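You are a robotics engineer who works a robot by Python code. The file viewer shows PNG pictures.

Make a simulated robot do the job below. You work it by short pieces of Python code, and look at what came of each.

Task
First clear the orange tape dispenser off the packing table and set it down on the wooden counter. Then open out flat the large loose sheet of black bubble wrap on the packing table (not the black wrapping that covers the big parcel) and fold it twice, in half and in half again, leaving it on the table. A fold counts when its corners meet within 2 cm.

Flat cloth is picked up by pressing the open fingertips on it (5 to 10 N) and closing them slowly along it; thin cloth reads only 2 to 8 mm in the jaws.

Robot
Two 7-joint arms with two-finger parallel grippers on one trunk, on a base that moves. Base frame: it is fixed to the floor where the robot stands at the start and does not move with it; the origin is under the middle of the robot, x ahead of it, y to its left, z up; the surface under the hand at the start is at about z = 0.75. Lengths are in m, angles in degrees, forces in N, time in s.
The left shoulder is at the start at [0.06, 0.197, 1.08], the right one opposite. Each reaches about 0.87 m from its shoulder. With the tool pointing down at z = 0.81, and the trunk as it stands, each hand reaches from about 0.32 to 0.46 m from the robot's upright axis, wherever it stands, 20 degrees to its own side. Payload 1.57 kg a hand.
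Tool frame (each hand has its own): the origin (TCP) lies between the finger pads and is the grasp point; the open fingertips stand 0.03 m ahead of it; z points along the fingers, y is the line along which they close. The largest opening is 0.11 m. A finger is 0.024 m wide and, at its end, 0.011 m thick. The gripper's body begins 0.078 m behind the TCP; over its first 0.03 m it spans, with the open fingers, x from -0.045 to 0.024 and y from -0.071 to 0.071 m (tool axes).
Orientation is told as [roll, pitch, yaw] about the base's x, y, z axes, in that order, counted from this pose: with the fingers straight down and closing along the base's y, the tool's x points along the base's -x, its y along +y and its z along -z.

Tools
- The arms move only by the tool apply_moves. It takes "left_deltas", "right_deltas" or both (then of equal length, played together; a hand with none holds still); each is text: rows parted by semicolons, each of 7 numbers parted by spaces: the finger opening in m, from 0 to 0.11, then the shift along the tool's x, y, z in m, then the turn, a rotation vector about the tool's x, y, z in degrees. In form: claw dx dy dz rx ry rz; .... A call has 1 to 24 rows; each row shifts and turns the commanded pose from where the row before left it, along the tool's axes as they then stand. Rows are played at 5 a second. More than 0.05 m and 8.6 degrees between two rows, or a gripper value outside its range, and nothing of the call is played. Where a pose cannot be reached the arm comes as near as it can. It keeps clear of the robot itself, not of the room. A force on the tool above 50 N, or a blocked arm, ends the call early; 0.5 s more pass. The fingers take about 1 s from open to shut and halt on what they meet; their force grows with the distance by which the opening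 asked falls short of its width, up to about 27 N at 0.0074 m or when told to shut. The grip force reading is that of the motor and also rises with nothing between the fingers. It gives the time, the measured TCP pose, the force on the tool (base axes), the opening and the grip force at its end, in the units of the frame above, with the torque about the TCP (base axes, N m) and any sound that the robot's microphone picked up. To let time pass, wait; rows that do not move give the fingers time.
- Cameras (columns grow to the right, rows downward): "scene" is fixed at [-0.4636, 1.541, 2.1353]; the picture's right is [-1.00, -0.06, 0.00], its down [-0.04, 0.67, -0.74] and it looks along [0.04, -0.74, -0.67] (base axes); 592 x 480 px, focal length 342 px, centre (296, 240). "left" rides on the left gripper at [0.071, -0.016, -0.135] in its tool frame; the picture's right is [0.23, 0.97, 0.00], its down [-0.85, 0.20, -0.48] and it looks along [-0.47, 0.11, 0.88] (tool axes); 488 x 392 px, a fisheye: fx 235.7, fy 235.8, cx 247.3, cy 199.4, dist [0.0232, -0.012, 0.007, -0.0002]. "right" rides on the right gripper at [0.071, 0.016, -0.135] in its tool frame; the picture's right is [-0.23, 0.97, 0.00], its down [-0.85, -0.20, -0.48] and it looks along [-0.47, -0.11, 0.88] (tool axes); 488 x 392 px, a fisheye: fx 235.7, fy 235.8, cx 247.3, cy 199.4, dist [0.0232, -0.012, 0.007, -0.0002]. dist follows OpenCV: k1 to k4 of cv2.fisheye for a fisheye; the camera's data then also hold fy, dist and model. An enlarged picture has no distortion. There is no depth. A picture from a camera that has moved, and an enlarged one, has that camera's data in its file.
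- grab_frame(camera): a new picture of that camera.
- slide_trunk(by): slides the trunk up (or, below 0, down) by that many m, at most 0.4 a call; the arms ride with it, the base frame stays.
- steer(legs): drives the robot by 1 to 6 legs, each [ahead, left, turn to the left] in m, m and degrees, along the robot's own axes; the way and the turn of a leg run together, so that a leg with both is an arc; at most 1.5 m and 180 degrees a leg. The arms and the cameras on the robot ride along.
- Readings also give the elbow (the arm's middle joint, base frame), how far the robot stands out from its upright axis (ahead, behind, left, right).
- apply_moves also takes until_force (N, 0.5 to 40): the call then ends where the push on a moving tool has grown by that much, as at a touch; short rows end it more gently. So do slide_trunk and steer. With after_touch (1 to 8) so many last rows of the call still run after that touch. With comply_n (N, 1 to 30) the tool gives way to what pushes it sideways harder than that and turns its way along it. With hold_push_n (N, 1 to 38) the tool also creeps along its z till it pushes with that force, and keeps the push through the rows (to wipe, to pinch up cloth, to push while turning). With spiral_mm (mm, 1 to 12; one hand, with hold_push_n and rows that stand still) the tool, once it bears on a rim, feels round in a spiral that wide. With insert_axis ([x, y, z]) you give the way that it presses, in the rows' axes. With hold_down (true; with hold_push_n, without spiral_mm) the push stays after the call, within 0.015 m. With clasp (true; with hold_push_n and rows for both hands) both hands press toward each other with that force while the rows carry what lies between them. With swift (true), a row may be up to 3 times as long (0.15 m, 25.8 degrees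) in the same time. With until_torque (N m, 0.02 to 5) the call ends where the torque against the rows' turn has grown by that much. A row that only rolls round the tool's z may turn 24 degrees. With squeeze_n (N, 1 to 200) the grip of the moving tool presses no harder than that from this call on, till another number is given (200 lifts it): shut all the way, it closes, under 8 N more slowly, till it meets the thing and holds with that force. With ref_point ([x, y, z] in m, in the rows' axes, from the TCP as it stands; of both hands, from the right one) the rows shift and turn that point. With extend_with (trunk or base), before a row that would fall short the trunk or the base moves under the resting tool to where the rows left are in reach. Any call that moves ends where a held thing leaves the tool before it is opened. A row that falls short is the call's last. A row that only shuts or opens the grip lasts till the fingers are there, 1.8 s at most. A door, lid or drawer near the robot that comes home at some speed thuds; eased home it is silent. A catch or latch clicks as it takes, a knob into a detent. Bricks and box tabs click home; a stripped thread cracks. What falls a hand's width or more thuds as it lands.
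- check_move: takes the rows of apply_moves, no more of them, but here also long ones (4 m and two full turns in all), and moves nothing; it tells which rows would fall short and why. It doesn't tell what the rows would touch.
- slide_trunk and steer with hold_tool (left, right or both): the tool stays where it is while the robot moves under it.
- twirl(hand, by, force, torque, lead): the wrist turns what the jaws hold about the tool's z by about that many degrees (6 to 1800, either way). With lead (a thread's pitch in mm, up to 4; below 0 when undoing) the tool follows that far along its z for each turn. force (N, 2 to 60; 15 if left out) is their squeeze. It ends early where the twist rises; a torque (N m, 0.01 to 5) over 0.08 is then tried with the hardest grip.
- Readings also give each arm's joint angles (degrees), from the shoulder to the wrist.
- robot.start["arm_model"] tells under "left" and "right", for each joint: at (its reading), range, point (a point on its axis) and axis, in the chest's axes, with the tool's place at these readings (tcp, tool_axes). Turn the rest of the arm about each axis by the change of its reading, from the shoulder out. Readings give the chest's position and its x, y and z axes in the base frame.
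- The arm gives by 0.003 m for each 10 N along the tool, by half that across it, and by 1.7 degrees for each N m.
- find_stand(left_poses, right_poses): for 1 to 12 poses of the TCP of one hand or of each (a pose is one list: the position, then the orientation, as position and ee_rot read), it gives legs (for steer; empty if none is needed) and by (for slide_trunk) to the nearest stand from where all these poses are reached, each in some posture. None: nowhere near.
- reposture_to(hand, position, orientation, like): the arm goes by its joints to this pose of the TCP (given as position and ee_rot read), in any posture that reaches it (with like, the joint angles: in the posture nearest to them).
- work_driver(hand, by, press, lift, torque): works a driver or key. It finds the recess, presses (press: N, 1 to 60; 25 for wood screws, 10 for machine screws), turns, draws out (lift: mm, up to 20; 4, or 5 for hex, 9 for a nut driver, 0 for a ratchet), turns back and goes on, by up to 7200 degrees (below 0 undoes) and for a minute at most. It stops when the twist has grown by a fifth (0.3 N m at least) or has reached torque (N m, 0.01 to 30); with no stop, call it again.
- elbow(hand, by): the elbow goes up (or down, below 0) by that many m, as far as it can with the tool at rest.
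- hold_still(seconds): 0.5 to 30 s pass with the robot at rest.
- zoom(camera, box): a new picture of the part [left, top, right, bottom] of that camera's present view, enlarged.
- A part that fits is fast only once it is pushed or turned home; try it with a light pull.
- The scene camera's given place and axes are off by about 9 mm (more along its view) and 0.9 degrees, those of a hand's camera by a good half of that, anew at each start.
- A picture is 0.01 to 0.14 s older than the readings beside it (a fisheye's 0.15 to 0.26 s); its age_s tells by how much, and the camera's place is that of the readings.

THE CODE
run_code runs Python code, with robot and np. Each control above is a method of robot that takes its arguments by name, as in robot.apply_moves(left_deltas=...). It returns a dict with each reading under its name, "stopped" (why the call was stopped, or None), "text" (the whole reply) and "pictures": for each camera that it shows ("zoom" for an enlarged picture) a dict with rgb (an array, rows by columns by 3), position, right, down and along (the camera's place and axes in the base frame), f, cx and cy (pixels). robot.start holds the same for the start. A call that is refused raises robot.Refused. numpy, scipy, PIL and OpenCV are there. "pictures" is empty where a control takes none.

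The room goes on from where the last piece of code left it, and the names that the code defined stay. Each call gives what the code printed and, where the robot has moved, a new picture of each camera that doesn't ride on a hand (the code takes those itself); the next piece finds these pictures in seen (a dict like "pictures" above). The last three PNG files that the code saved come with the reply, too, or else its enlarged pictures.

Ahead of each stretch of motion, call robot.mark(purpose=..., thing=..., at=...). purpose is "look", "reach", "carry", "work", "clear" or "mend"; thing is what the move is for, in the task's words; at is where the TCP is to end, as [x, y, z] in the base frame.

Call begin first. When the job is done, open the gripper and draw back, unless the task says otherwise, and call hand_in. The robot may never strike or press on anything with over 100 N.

Request:
begin()

```text
The code runs in /workdir/runs/start0.
time: 0.0
left_position: [0.3346, 0.3605, 1.0244]
left_ee_rot: [0.0, 0.0, 0.0]
left_contact_force: [-1.2, -0.4, 0.1]
left_moment: [-0.01, 0.01, -0.03]
left_opening: 0.11
left_finger_force: 0.1
left_joint angles: [4.6, -0.9, -25.9, 120.6, -0.4, 60.2, -30.3]
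left_elbow: [0.0859, 0.2162, 1.3911]
right_position: [0.3809, -0.0123, 1.0772]
right_ee_rot: [-0.2, 0.1, 0.0]
right_contact_force: [0.9, 0.5, -0.7]
right_moment: [0.05, -0.03, 0.01]
right_opening: 0.1097
right_finger_force: 0.0
right_joint angles: [-25.0, 5.2, 5.2, 103.3, -0.5, 71.4, 30.3]
right_elbow: [0.1179, -0.1669, 1.3854]
trunk travel left (down, up): [-0.575, 0.415]
robot x, y, heading: [-0.0009, -0.0022, -0.0]
stands out: [0.431, 0.29, 0.431, 0.285]
chest position: [0.0016, 0.0004, 1.078]
chest axes: [[1.0, 0.0, -0.0013], [0.0, 1.0, -0.001], [0.0013, 0.001, 1.0]]
at 0 s; pictures: scene
```

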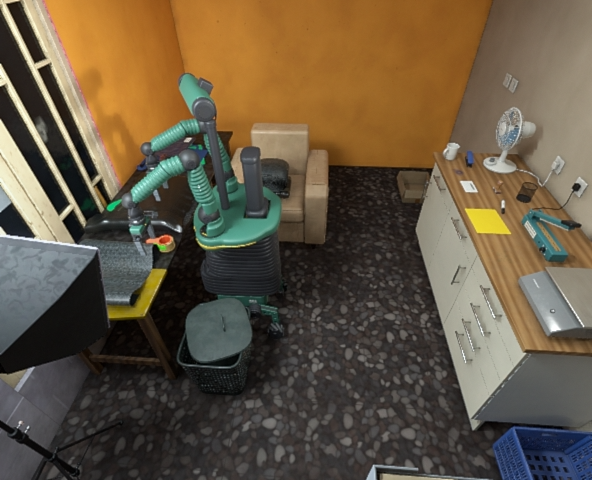

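```python
from PIL import Image
import json
print(robot.start.keys())
print({k:v for k,v in robot.start.items() if k not in ('pictures','text')})
def save(p,name,scale=1):
    im=Image.fromarray(p['rgb'].astype('uint8'))
    if scale!=1: im=im.resize((int(im.width*scale),int(im.height*scale)),Image.LANCZOS)
    im.save(name)
def meta(p): return {k:(np.round(v,4).tolist() if not isinstance(v,str) else v) for k,v in p.items() if k!='rgb'}
z=robot.zoom(camera='scene',box=[60,170,220,330])
print(z['pictures'].keys()); print(meta(z['pictures']['zoom']))
save(z['pictures']['zoom'],'z.png')
l=robot.grab_frame(camera='left'); r=robot.grab_frame(camera='right')
save(l['pictures']['left'],'l.png',2); save(r['pictures']['right'],'r.png',2)
print(meta(l['pictures']['left']),meta(r['pictures']['right']))
```

```text
dict_keys(['stopped', 'text', 'time', 'left_position', 'left_ee_rot', 'left_contact_force', 'left_moment', 'left_opening', 'left_finger_force', 'left_joint angles', 'left_elbow', 'right_position', 'right_ee_rot', 'right_contact_force', 'right_moment', 'right_opening', 'right_finger_force', 'right_joint angles', 'right_elbow', 'trunk travel left (down, up)', 'robot x, y, heading', 'stands out', 'chest position', 'chest axes', 'pictures', 'arm_model'])
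{'stopped': None, 'time': 0.0, 'left_position': [0.3346, 0.3605, 1.0244], 'left_ee_rot': [0.0, 0.0, 0.0], 'left_contact_force': [-1.2, -0.4, 0.1], 'left_moment': [-0.01, 0.01, -0.03], 'left_opening': 0.11, 'left_finger_force': 0.1, 'left_joint angles': [4.6, -0.9, -25.9, 120.6, -0.4, 60.2, -30.3], 'left_elbow': [0.0859, 0.2162, 1.3911], 'right_position': [0.3809, -0.0123, 1.0772], 'right_ee_rot': [-0.2, 0.1, 0.0], 'right_contact_force': [0.9, 0.5, -0.7], 'right_moment': [0.05, -0.03, 0.01], 'right_opening': 0.1097, 'right_finger_force': 0.0, 'right_joint angles': [-25.0, 5.2, 5.2, 103.3, -0.5, 71.4, 30.3], 'right_elbow': [0.1179, -0.1669, 1.3854], 'trunk travel left (down, up)': [-0.575, 0.415], 'robot x, y, heading': [-0.0009, -0.0022, -0.0], 'stands out': [0.431, 0.29, 0.431, 0.285], 'chest position': [0.0016, 0.0004, 1.078], 'chest axes': [[1.0, 0.0, -0.0013], [0.0, 1.0, -0.001], [0.0013, 0.001, 1.0]], 'arm_model': {'left': {'at': [4.6, -0.94, -25.87, 120.6, -0.44, 60.16, -30.25], 'range': [[-129.0, 129.0], [-18.0, 155.0], [-147.0, 147.0], [2.0, 147.0], [-164.0, 164.0], [-115.0, 115.0], [-172.0, 172.0]], 'point': [[0.0587, 0.1962, -0.0988], [0.0586, 0.1961, 0.0012], [0.0569, 0.1959, 0.0944], [0.0837, 0.2134, 0.3124], [0.173, 0.2658, 0.2942], [0.331, 0.3579, 0.1901], [0.3312, 0.358, 0.1201]], 'axis': [[-0.0013, -0.001, 1.0], [-0.0801, 0.9968, 0.0009], [0.0176, 0.0023, -0.9998], [-0.507, 0.8619, -0.007], [-0.7508, -0.4376, 0.4948], [-0.5038, 0.8638, -0.0004], [-0.0029, -0.0013, 1.0]], 'slides': [False, False, False, False, False, False, False], 'tcp': [0.3317, 0.3582, -0.0529], 'tool_axes': [[-1.0, 0.0001, -0.0029], [0.0001, 1.0, 0.0013], [0.0029, 0.0013, -1.0]]}, 'right': {'at': [-24.98, 5.24, 5.21, 103.32, -0.52, 71.44, 30.33], 'range': [[-129.0, 129.0], [-18.0, 155.0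], [-147.0, 147.0], [2.0, 147.0], [-164.0, 164.0], [-115.0, 115.0], [-172.0, 172.0]], 'point': [[0.0587, -0.1982, -0.0992], [0.0586, -0.1983, 0.0008], [0.0662, -0.1947, 0.0937], [0.1144, -0.1688, 0.307], [0.2053, -0.116, 0.3094], [0.3776, -0.0152, 0.2428], [0.3777, -0.0151, 0.1728]], 'axis': [[0.0013, 0.001, -1.0], [-0.4223, 0.9064, 0.0003], [0.0815, 0.0376, 0.996], [-0.5025, 0.8645, 0.0085], [0.8188, 0.479, -0.3164], [-0.505, 0.8631, -0.0001], [0.0017, 0.0009, -1.0]], 'slides': [False, False, False, False, False, False, False], 'tcp': [0.378, -0.015, -0.0002], 'tool_axes': [[-1.0, -0.0001, -0.0017], [-0.0001, 1.0, 0.0009], [0.0017, 0.0009, -1.0]]}}}
dict_keys(['zoom'])
{'position': [-0.4636, 1.541, 2.1353], 'right': [-0.9982, -0.0595, 0.0], 'down': [-0.0397, 0.6668, -0.7442], 'along': [0.0443, -0.7429, -0.668], 'f': 1026.6, 'cx': 764.0, 'cy': 210.0, 'age_s': 0.115}
{'position': [0.2636, 0.3429, 1.1591], 'right': [-0.2277, 0.9738, -0.0007], 'down': [0.8547, 0.2003, 0.479], 'along': [0.4665, 0.1085, -0.8779], 'f': 235.7, 'cx': 247.3, 'cy': 199.4, 'fy': 235.8, 'dist': [0.0232, -0.012, 0.007, -0.0002], 'model': 'fisheye', 'age_s': 0.167} {'position': [0.3096, 0.0036, 1.2135], 'right': [0.2261, 0.9741, -0.0014], 'down': [0.8555, -0.1979, 0.4785], 'along': [0.4658, -0.1094, -0.8781], 'f': 235.7, 'cx': 247.3, 'cy': 199.4, 'fy': 235.8, 'dist': [0.0232, -0.012, 0.007, -0.0002], 'model': 'fisheye', 'age_s': 0.192}
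at 0 s; pictures: z.png, l.png, r.png
```

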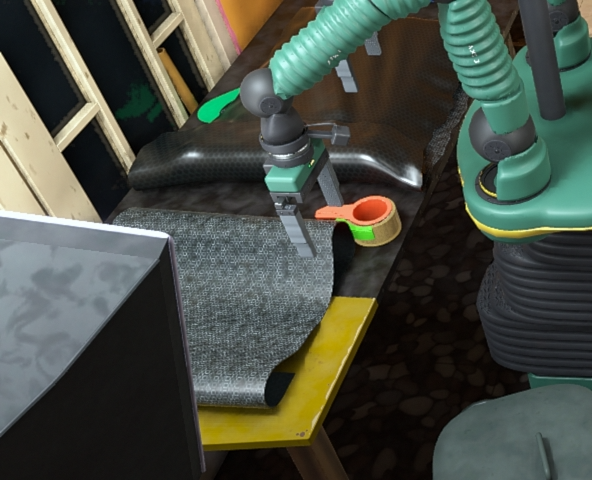

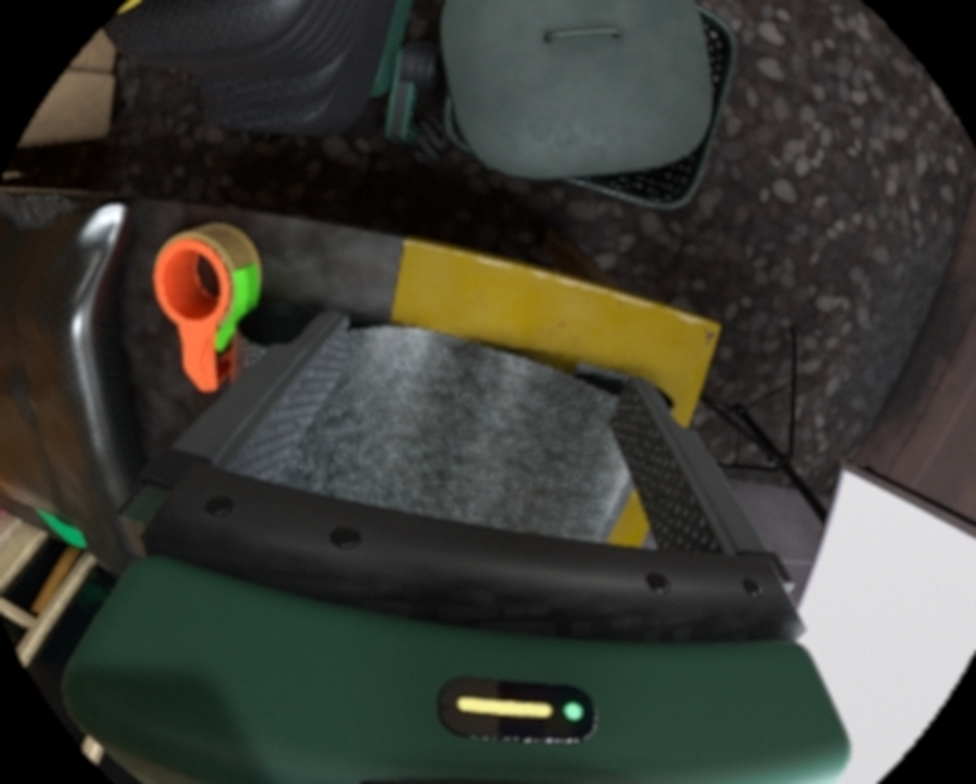

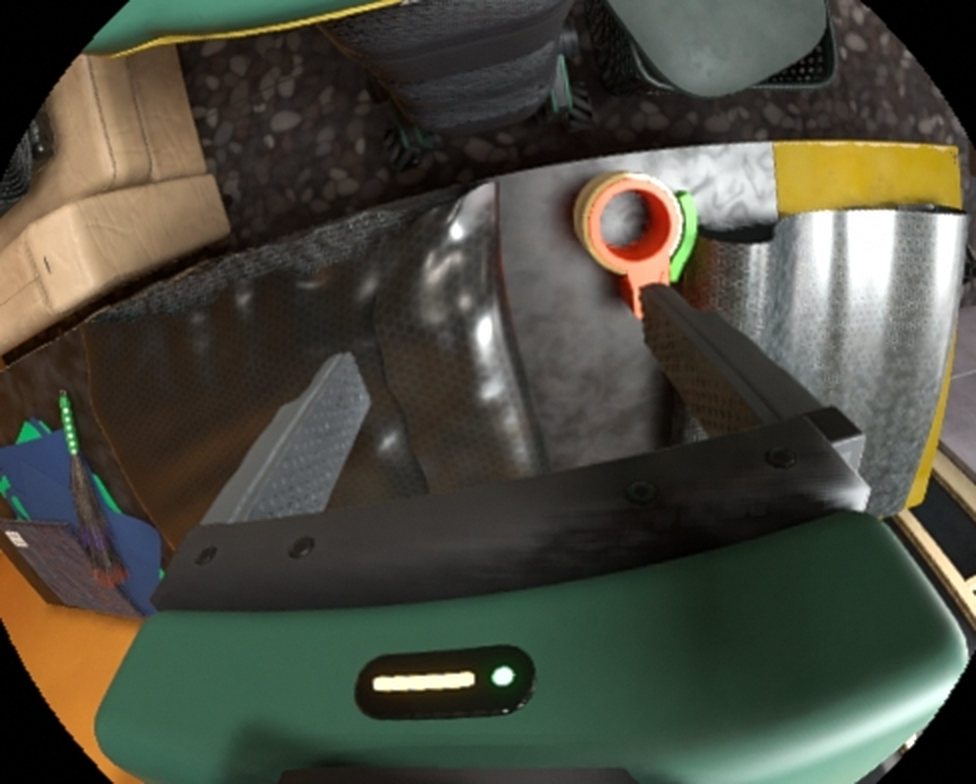

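```python
P0={'l':l['pictures']['left'],'r':r['pictures']['right'],'s':robot.start['pictures']['scene']}
def Z(cam,box,name,scale=1.5):
    p=robot.zoom(camera=cam,box=box)['pictures']['zoom']; save(p,name,scale); return p
za=Z('scene',[75,215,185,325],'za.png',2)
zb=Z('scene',[400,120,592,380],'zb.png',2)
zc=Z('scene',[130,220,190,270],'zc.png',2)
for p in (za,zb,zc): print(meta(p),p['rgb'].shape)
```

```text
{'position': [-0.4636, 1.541, 2.1353], 'right': [-0.9982, -0.0595, 0.0], 'down': [-0.0397, 0.6668, -0.7442], 'along': [0.0443, -0.7429, -0.668], 'f': 1493.2, 'cx': 1020.4, 'cy': 109.1, 'age_s': 0.115} (480, 592, 3)
{'position': [-0.4636, 1.541, 2.1353], 'right': [-0.9982, -0.0595, 0.0], 'down': [-0.0397, 0.6668, -0.7442], 'along': [0.0443, -0.7429, -0.668], 'f': 631.7, 'cx': 45.5, 'cy': 221.5, 'age_s': 0.115} (480, 592, 3)
{'position': [-0.4636, 1.541, 2.1353], 'right': [-0.9982, -0.0595, 0.0], 'down': [-0.0397, 0.6668, -0.7442], 'along': [0.0443, -0.7429, -0.668], 'f': 3285.1, 'cx': 1601.6, 'cy': 192.0, 'age_s': 0.115} (480, 592, 3)
at 0 s; pictures: za.png, zb.png, zc.png
```

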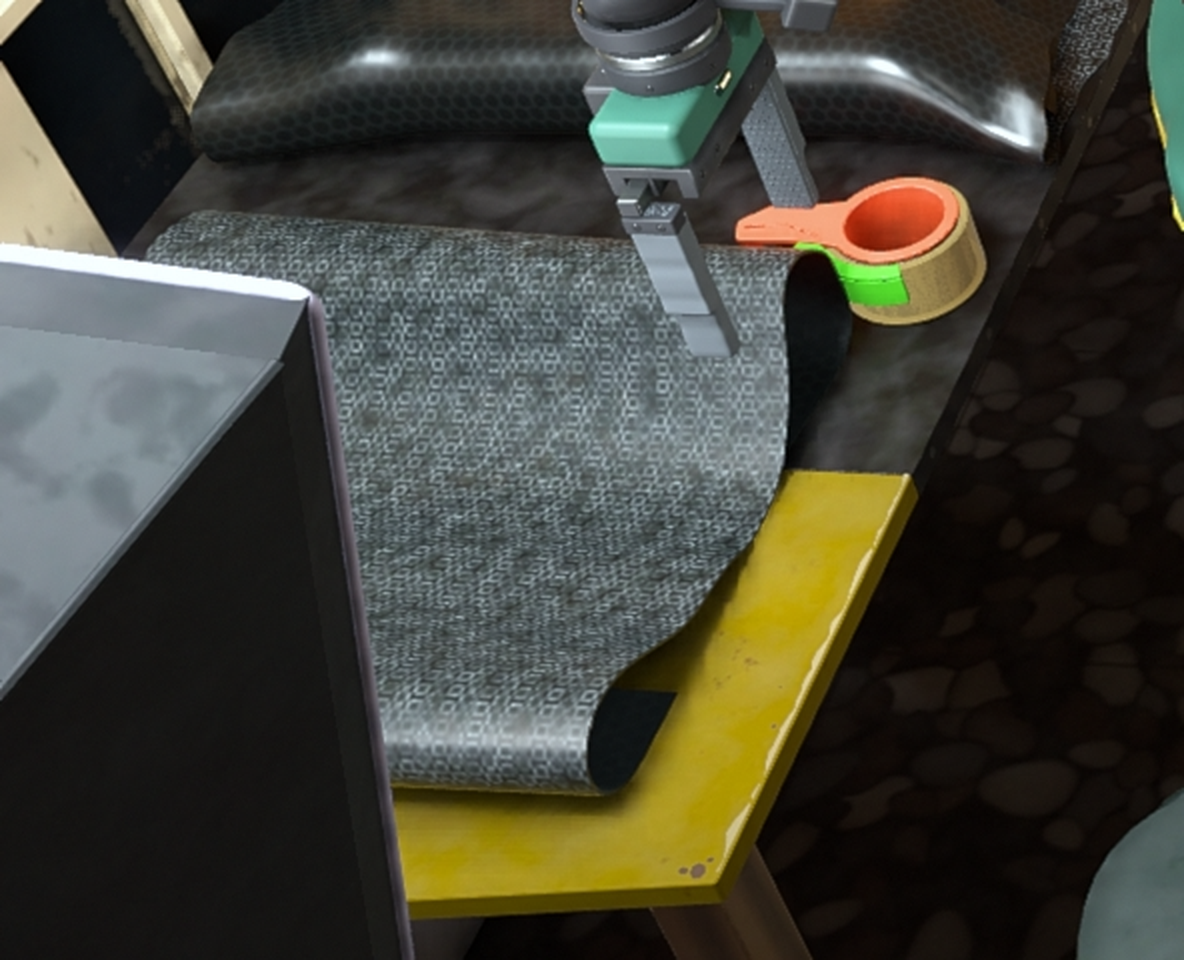

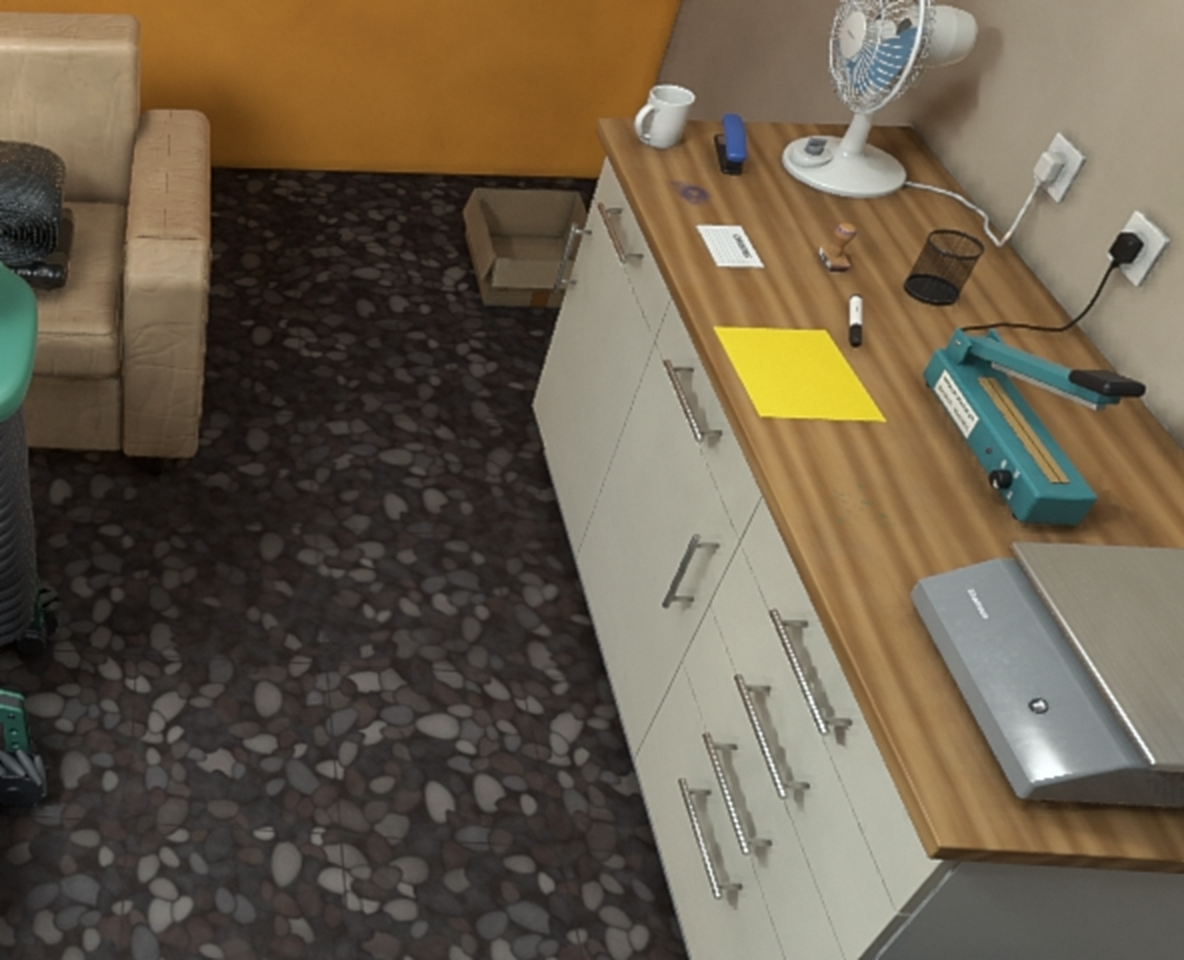

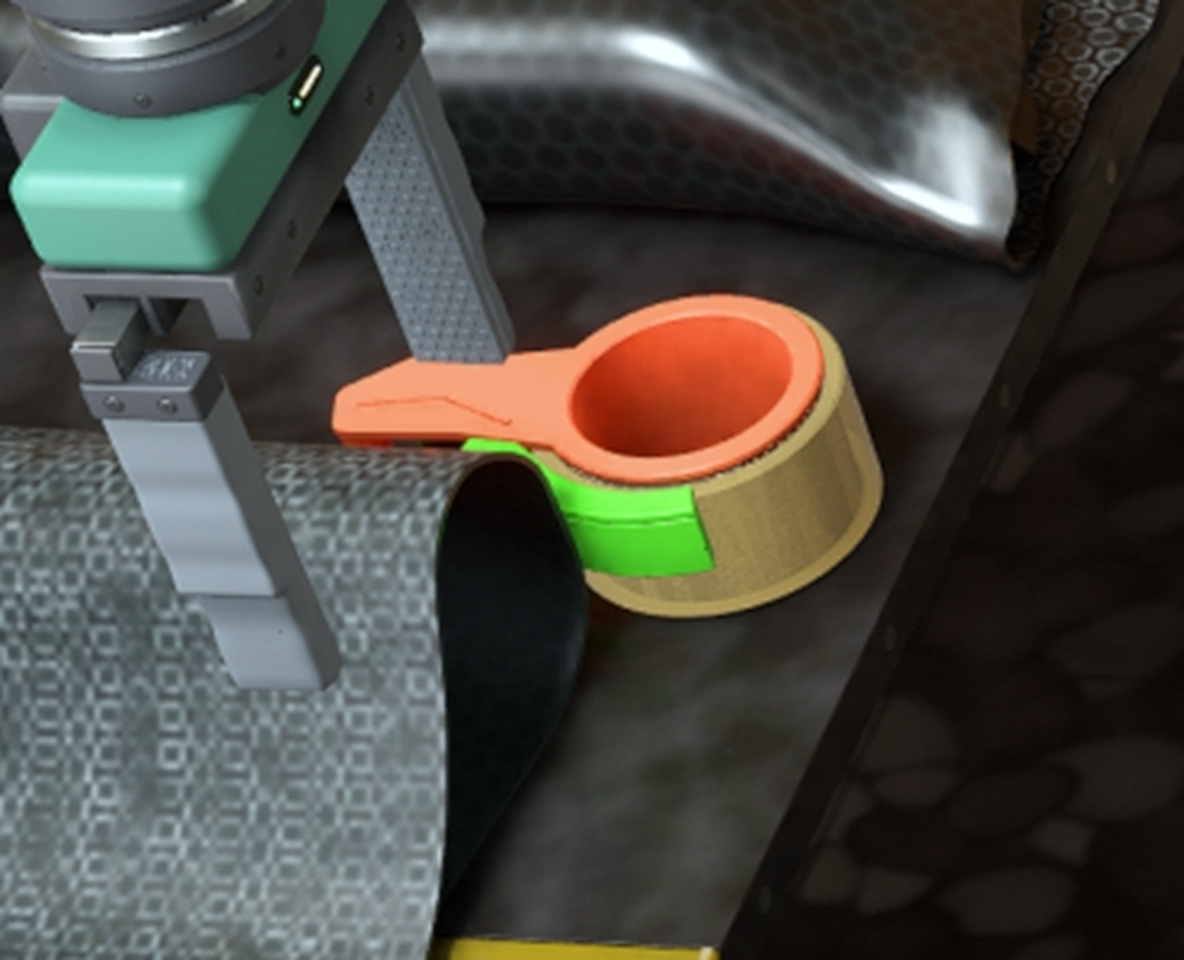

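```python
import cv2
from scipy.spatial.transform import Rotation as R
def ray(p,u,v):
    if p.get('model')=='fisheye':
        K=np.array([[p['f'],0,p['cx']],[0,p['fy'],p['cy']],[0,0,1.]])
        xd=(u-p['cx'])/p['f']; yd=(v-p['cy'])/p['fy']; td=np.hypot(xd,yd)
        k=p['dist']; t=td
        for _ in range(30): t=td/(1+k[0]*t**2+k[1]*t**4+k[2]*t**6+k[3]*t**8)
        d=np.array([np.sin(t)*xd/max(td,1e-9),np.sin(t)*yd/max(td,1e-9),np.cos(t)])
    else:
        d=np.array([(u-p['cx'])/p['f'],(v-p['cy'])/p['f'],1.])
    w=d[0]*np.array(p['right'])+d[1]*np.array(p['down'])+d[2]*np.array(p['along'])
    return np.array(p['position'],float),w/np.linalg.norm(w)
def onz(p,u,v,z):
    o,d=ray(p,u,v); return o+d*(z-o[2])/d[2]
def proj(p,X):
    X=np.asarray(X,float)-np.array(p['position'])
    x=X@np.array(p['right']);y=X@np.array(p['down']);z=X@np.array(p['along'])
    if p.get('model')=='fisheye':
        r=np.hypot(x,y); t=np.arctan2(r,z); k=p['dist']
        td=t*(1+k[0]*t**2+k[1]*t**4+k[2]*t**6+k[3]*t**8)
        return np.stack([p['cx']+p['f']*td*x/np.maximum(r,1e-9),p['cy']+p['fy']*td*y/np.maximum(r,1e-9)],-1)
    return np.stack([p['cx']+p['f']*x/z,p['cy']+p['f']*y/z],-1)
def tri(*obs):
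    A=np.zeros((3,3));b=np.zeros(3);rs=[]
    for p,u,v in obs:
        o,d=ray(p,u,v);M=np.eye(3)-np.outer(d,d);A+=M;b+=M@o;rs.append((o,M))
    X=np.linalg.solve(A,b)
    return X.round(4),[round(float(np.linalg.norm(M@(X-o))),4) for o,M in rs]
from PIL import ImageDraw
def ortho(p,z,xr,yr,res=0.001,name=None,grid=0.05,gain=1):
    xs=np.arange(xr[1],xr[0],-res); ys=np.arange(yr[1],yr[0],-res)
    X=np.stack([np.repeat(xs[:,None],len(ys),1),np.repeat(ys[None],len(xs),0),np.full((len(xs),len(ys)),z)],-1)
    uv=proj(p,X).astype('float32')
    im=cv2.remap(p['rgb'].astype('uint8'),uv[...,0],uv[...,1],cv2.INTER_CUBIC)
    if gain!=1: im=(255*(im/255.)**(1/gain)).astype('uint8')
    im=Image.fromarray(im); d=ImageDraw.Draw(im,'RGBA')
    if grid:
        for x in np.arange(np.ceil(xr[0]/grid)*grid,xr[1],grid):
            r=(xr[1]-x)/res; d.line([(0,r),(im.width,r)],fill=(0,255,255,70)); d.text((2,r),'%.2f'%x,fill=(255,255,0))
        for y in np.arange(np.ceil(yr[0]/grid)*grid,yr[1],grid):
            c=(yr[1]-y)/res; d.line([(c,0),(c,im.height)],fill=(0,255,255,70)); d.text((c,2),'%.2f'%y,fill=(255,255,0))
    if name: im.save(name)
    return im
L,Rr=P0['l'],P0['r']
print('table corner',tri((za,716/2,884/2),(L,720/2,325/2),(Rr,958/2,146/2)))
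print('yellow edge',tri((za,908/2,476/2),(L,405/2,240/2),(Rr,774/2,143/2)))
print('ring centre',tri((zc,695/2,385/2),(L,192/2,279/2),(Rr,634/2,221/2)))
print('handle tip',tri((zc,338/2,410/2),(L,210/2,389/2)))
print('flap corner',tri((za,677/2,692/2),(L,577/2,366/2)))
ortho(za,0.75,(0.2,0.95),(-0.1,0.85),name='o1.png');ortho(L,0.75,(0.2,0.95),(-0.1,0.85),name='o2.png',gain=1.5);ortho(Rr,0.75,(0.2,0.95),(-0.1,0.85),name='o3.png',gain=1.3)
```

```text
table corner (array([0.3366, 0.5951, 0.7533]), [0.0069, 0.0144, 0.0103])
yellow edge (array([0.3335, 0.2873, 0.756 ]), [0.0063, 0.0115, 0.0065])
ring centre (array([0.3854, 0.1095, 0.8099]), [0.0044, 0.0085, 0.0043])
handle tip (array([0.4963, 0.12  , 0.8036]), [0.0068, 0.0068])
flap corner (array([0.4203, 0.4611, 0.7451]), [0.0091, 0.0091])
at 0 s; pictures: o1.png, o2.png, o3.png
```

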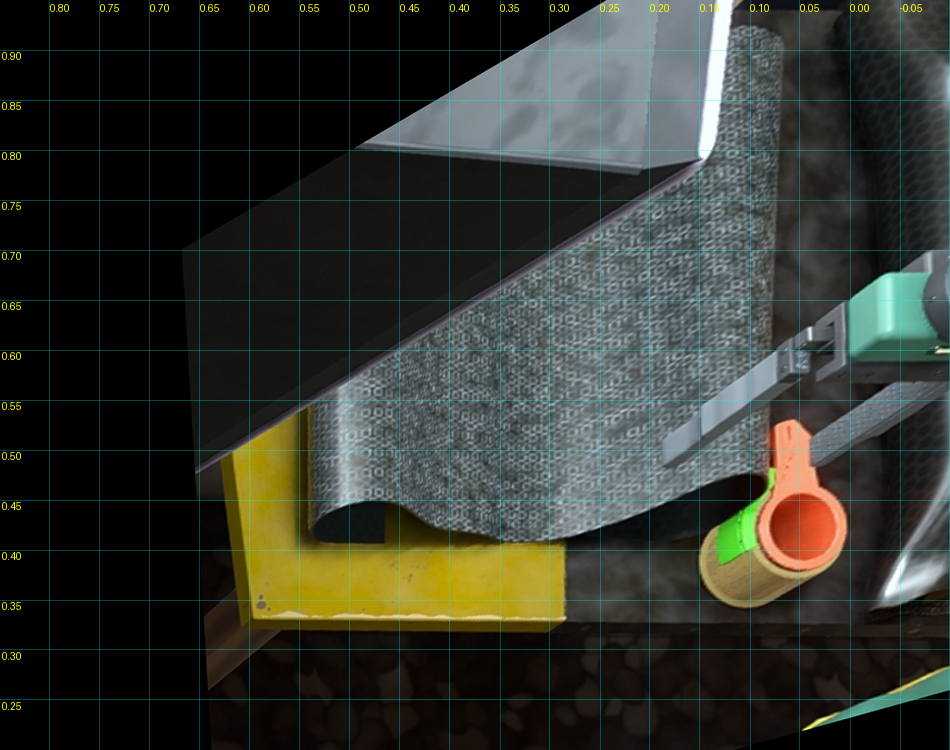

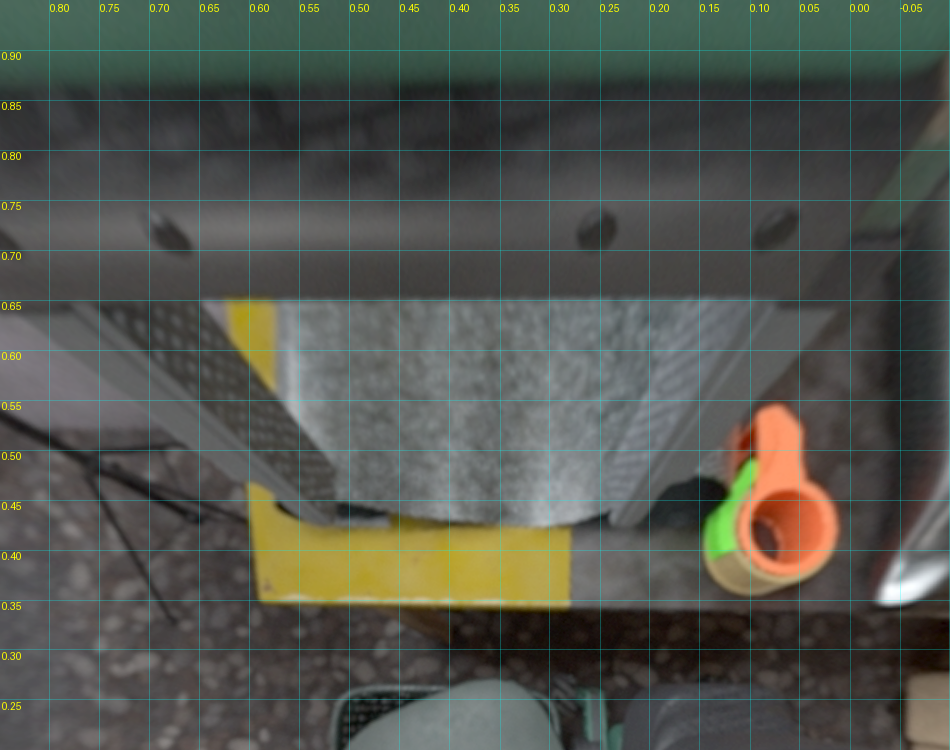

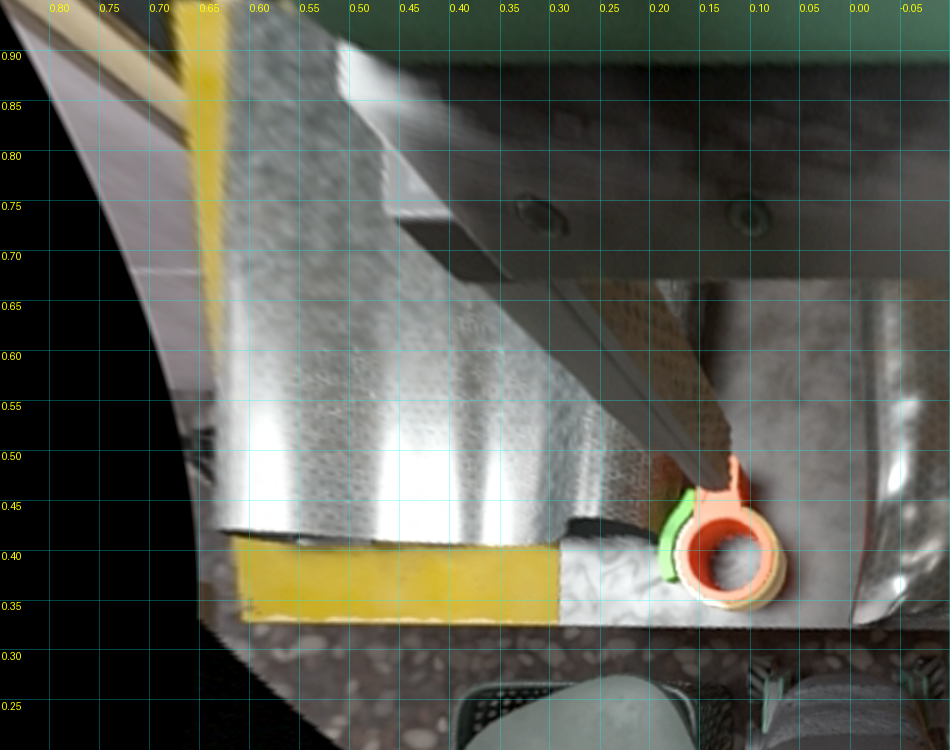

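```python
zr=Z('right',[265,65,385,175],'zr.png',2)
zl=Z('left',[60,95,190,205],'zl.png',2)
zr2=Z('right',[335,55,488,265],'zr2.png',2)
for p in (zr,zl,zr2): print(meta(p),p['rgb'].shape)
```

```text
{'position': [0.3096, 0.0036, 1.2135], 'right': [0.2261, 0.9741, -0.0014], 'down': [0.8555, -0.1979, 0.4785], 'along': [0.4658, -0.1094, -0.8781], 'f': 726.7, 'cx': -54.9, 'cy': 546.5, 'age_s': 0.192} (488, 488, 3)
{'position': [0.2636, 0.3429, 1.1591], 'right': [-0.2277, 0.9738, -0.0007], 'down': [0.8547, 0.2003, 0.479], 'along': [0.4665, 0.1085, -0.8779], 'f': 576.9, 'cx': 630.9, 'cy': 411.0, 'age_s': 0.167} (488, 488, 3)
{'position': [0.3096, 0.0036, 1.2135], 'right': [0.2261, 0.9741, -0.0014], 'down': [0.8555, -0.1979, 0.4785], 'along': [0.4658, -0.1094, -0.8781], 'f': 188.4, 'cx': 83.9, 'cy': 403.8, 'age_s': 0.192} (488, 488, 3)
at 0 s; pictures: zr.png, zl.png, zr2.png
```

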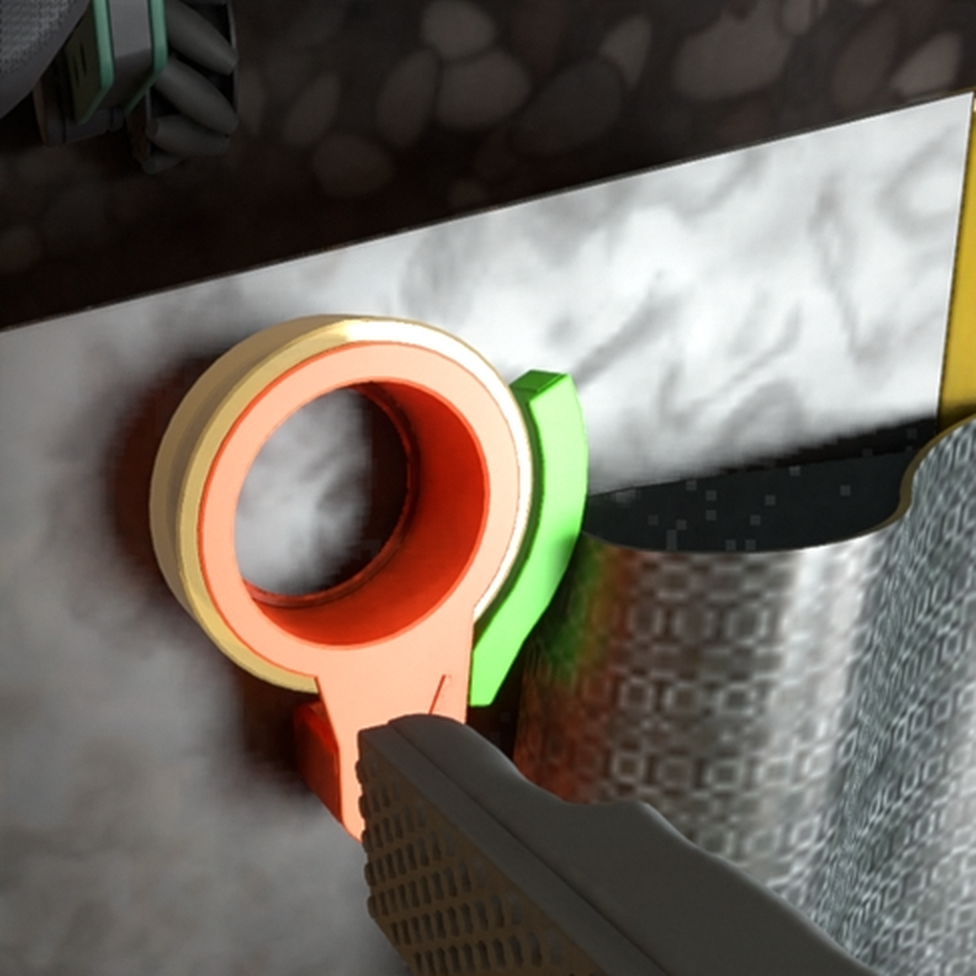

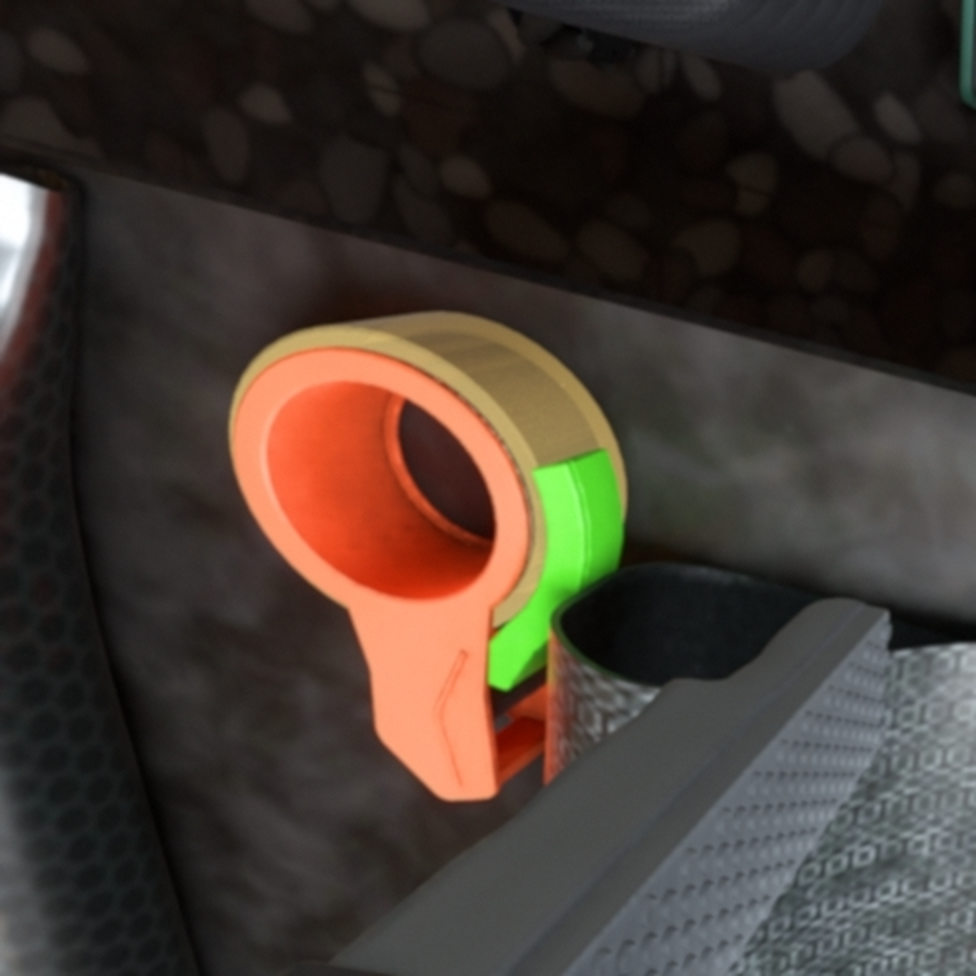

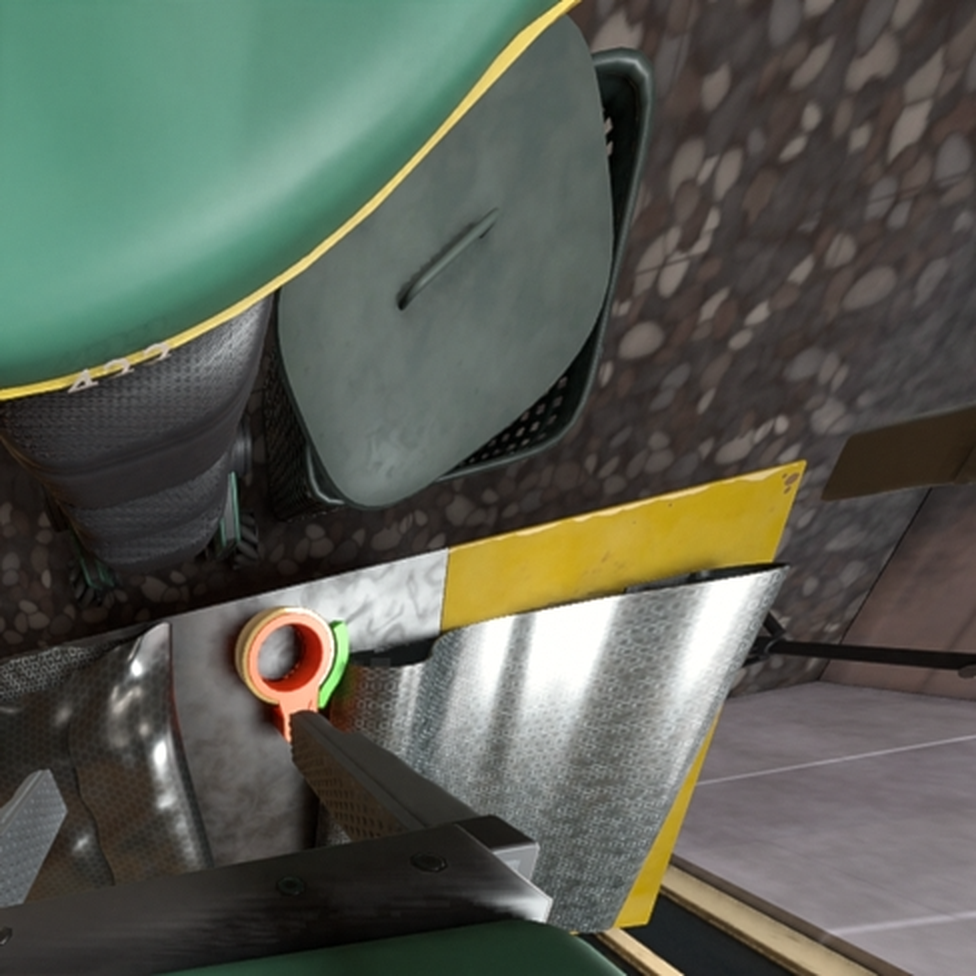

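```python
for z in (0.805,0.812):
    print(z,'R inner',[onz(zr,u/2,v/2,z).round(4) for u,v in [(234,525),(486,490),(365,382),(345,644)]])
    print(z,'R outer',[onz(zr,u/2,v/2,z).round(4) for u,v in [(198,530),(521,480),(370,340),(180,530)]])
print('bottom inner', [onz(zr,u/2,v/2,0.752).round(4) for u,v in [(410,470),(290,595)]])
print('bottom outer', [onz(zr,u/2,v/2,0.752).round(4) for u,v in [(150,490),(330,315)]])
print('tip',tri((zc,338/2,410/2),(zl,470/2,800/2)))
print('green top corner',tri((zc,692/2,488/2),(zl,535/2,470/2),(zr,572/2,375/2)))
S=P0['s']
# counter: vertical edge
for z in (0.85,0.9,0.95):
    print(z,'counter front corners',onz(zb,597/2,120/2,z).round(3),onz(zb,932/2,850/2,z).round(3),'paper',[onz(zb,u/2,v/2,z).round(3) for u,v in [(714,326),(826,330),(885,421),(760,416)]])
print('floor pts',onz(S,474,430,0).round(3),onz(zb,534/2,405/2,0.0).round(3),onz(zb,534/2,405/2,0.1).round(3))
for nm,u,v,z in [('chair front right',325,243,0.03),('chair front',281,240,0.03),('basket',243,391,0),('basket',199,391,0),('bluebasket',493,448,0.3),('wheel',277,336,0)]:
    print(nm,onz(S,u,v,z).round(3))
zd=Z('scene',[160,230,330,400],'zd.png',2)
ze=Z('scene',[380,300,592,480],'ze.png',2)
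ortho(zb,0.9,(-1.8,-0.9),(-0.8,0.8),res=0.0015,name='o1.png',grid=0.1)
```

```text
0.805 R inner [array([0.3805, 0.0797, 0.805 ]), array([0.3868, 0.1447, 0.805 ]), array([0.3541, 0.1158, 0.805 ]), array([0.418 , 0.1057, 0.805 ])]
0.805 R outer [array([0.3796, 0.0702, 0.805 ]), array([0.3864, 0.1536, 0.805 ]), array([0.3449, 0.1177, 0.805 ]), array([0.3785, 0.0656, 0.805 ])]
0.812 R inner [array([0.3793, 0.0784, 0.812 ]), array([0.3855, 0.1423, 0.812 ]), array([0.3533, 0.1139, 0.812 ]), array([0.4161, 0.104 , 0.812 ])]
0.812 R outer [array([0.3784, 0.0691, 0.812 ]), array([0.3851, 0.1511, 0.812 ]), array([0.3442, 0.1158, 0.812 ]), array([0.3773, 0.0646, 0.812 ])]
bottom inner [array([0.3862, 0.1415, 0.752 ]), array([0.4136, 0.1038, 0.752 ])]
bottom outer [array([0.3744, 0.0665, 0.752 ]), array([0.3406, 0.1221, 0.752 ])]
tip (array([0.4978, 0.1188, 0.8031]), [0.0077, 0.0077])
green top corner (array([0.3678, 0.1602, 0.8188]), [0.007, 0.0117, 0.0054])
0.85 counter front corners [-1.393 -0.98   0.85 ] [-1.36   0.737  0.85 ] paper [array([-1.417, -0.248,  0.85 ]), array([-1.602, -0.248,  0.85 ]), array([-1.606, -0.013,  0.85 ]), array([-1.416, -0.013,  0.85 ])]
0.9 counter front corners [-1.357 -0.882  0.9  ] [-1.325  0.768  0.9  ] paper [array([-1.38 , -0.179,  0.9  ]), array([-1.558, -0.178,  0.9  ]), array([-1.562,  0.048,  0.9  ]), array([-1.379,  0.047,  0.9  ])]
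0.95 counter front corners [-1.32  -0.784  0.95 ] [-1.29  0.8   0.95] paper [array([-1.343, -0.109,  0.95 ]), array([-1.514, -0.109,  0.95 ]), array([-1.517,  0.108,  0.95 ]), array([-1.342,  0.107,  0.95 ])]
floor pts [-1.445  0.744  0.   ] [-1.471 -1.051  0.   ] [-1.424 -0.93   0.1  ]
chair front right [-0.59  -0.775  0.03 ]
chair front [-0.186 -0.792  0.03 ]
basket [-0.075  0.599  0.   ]
basket [0.2   0.616 0.   ]
bluebasket [-1.372  0.932  0.3  ]
wheel [-0.248  0.195  0.   ]
at 0 s; pictures: zd.png, ze.png, o1.png
```

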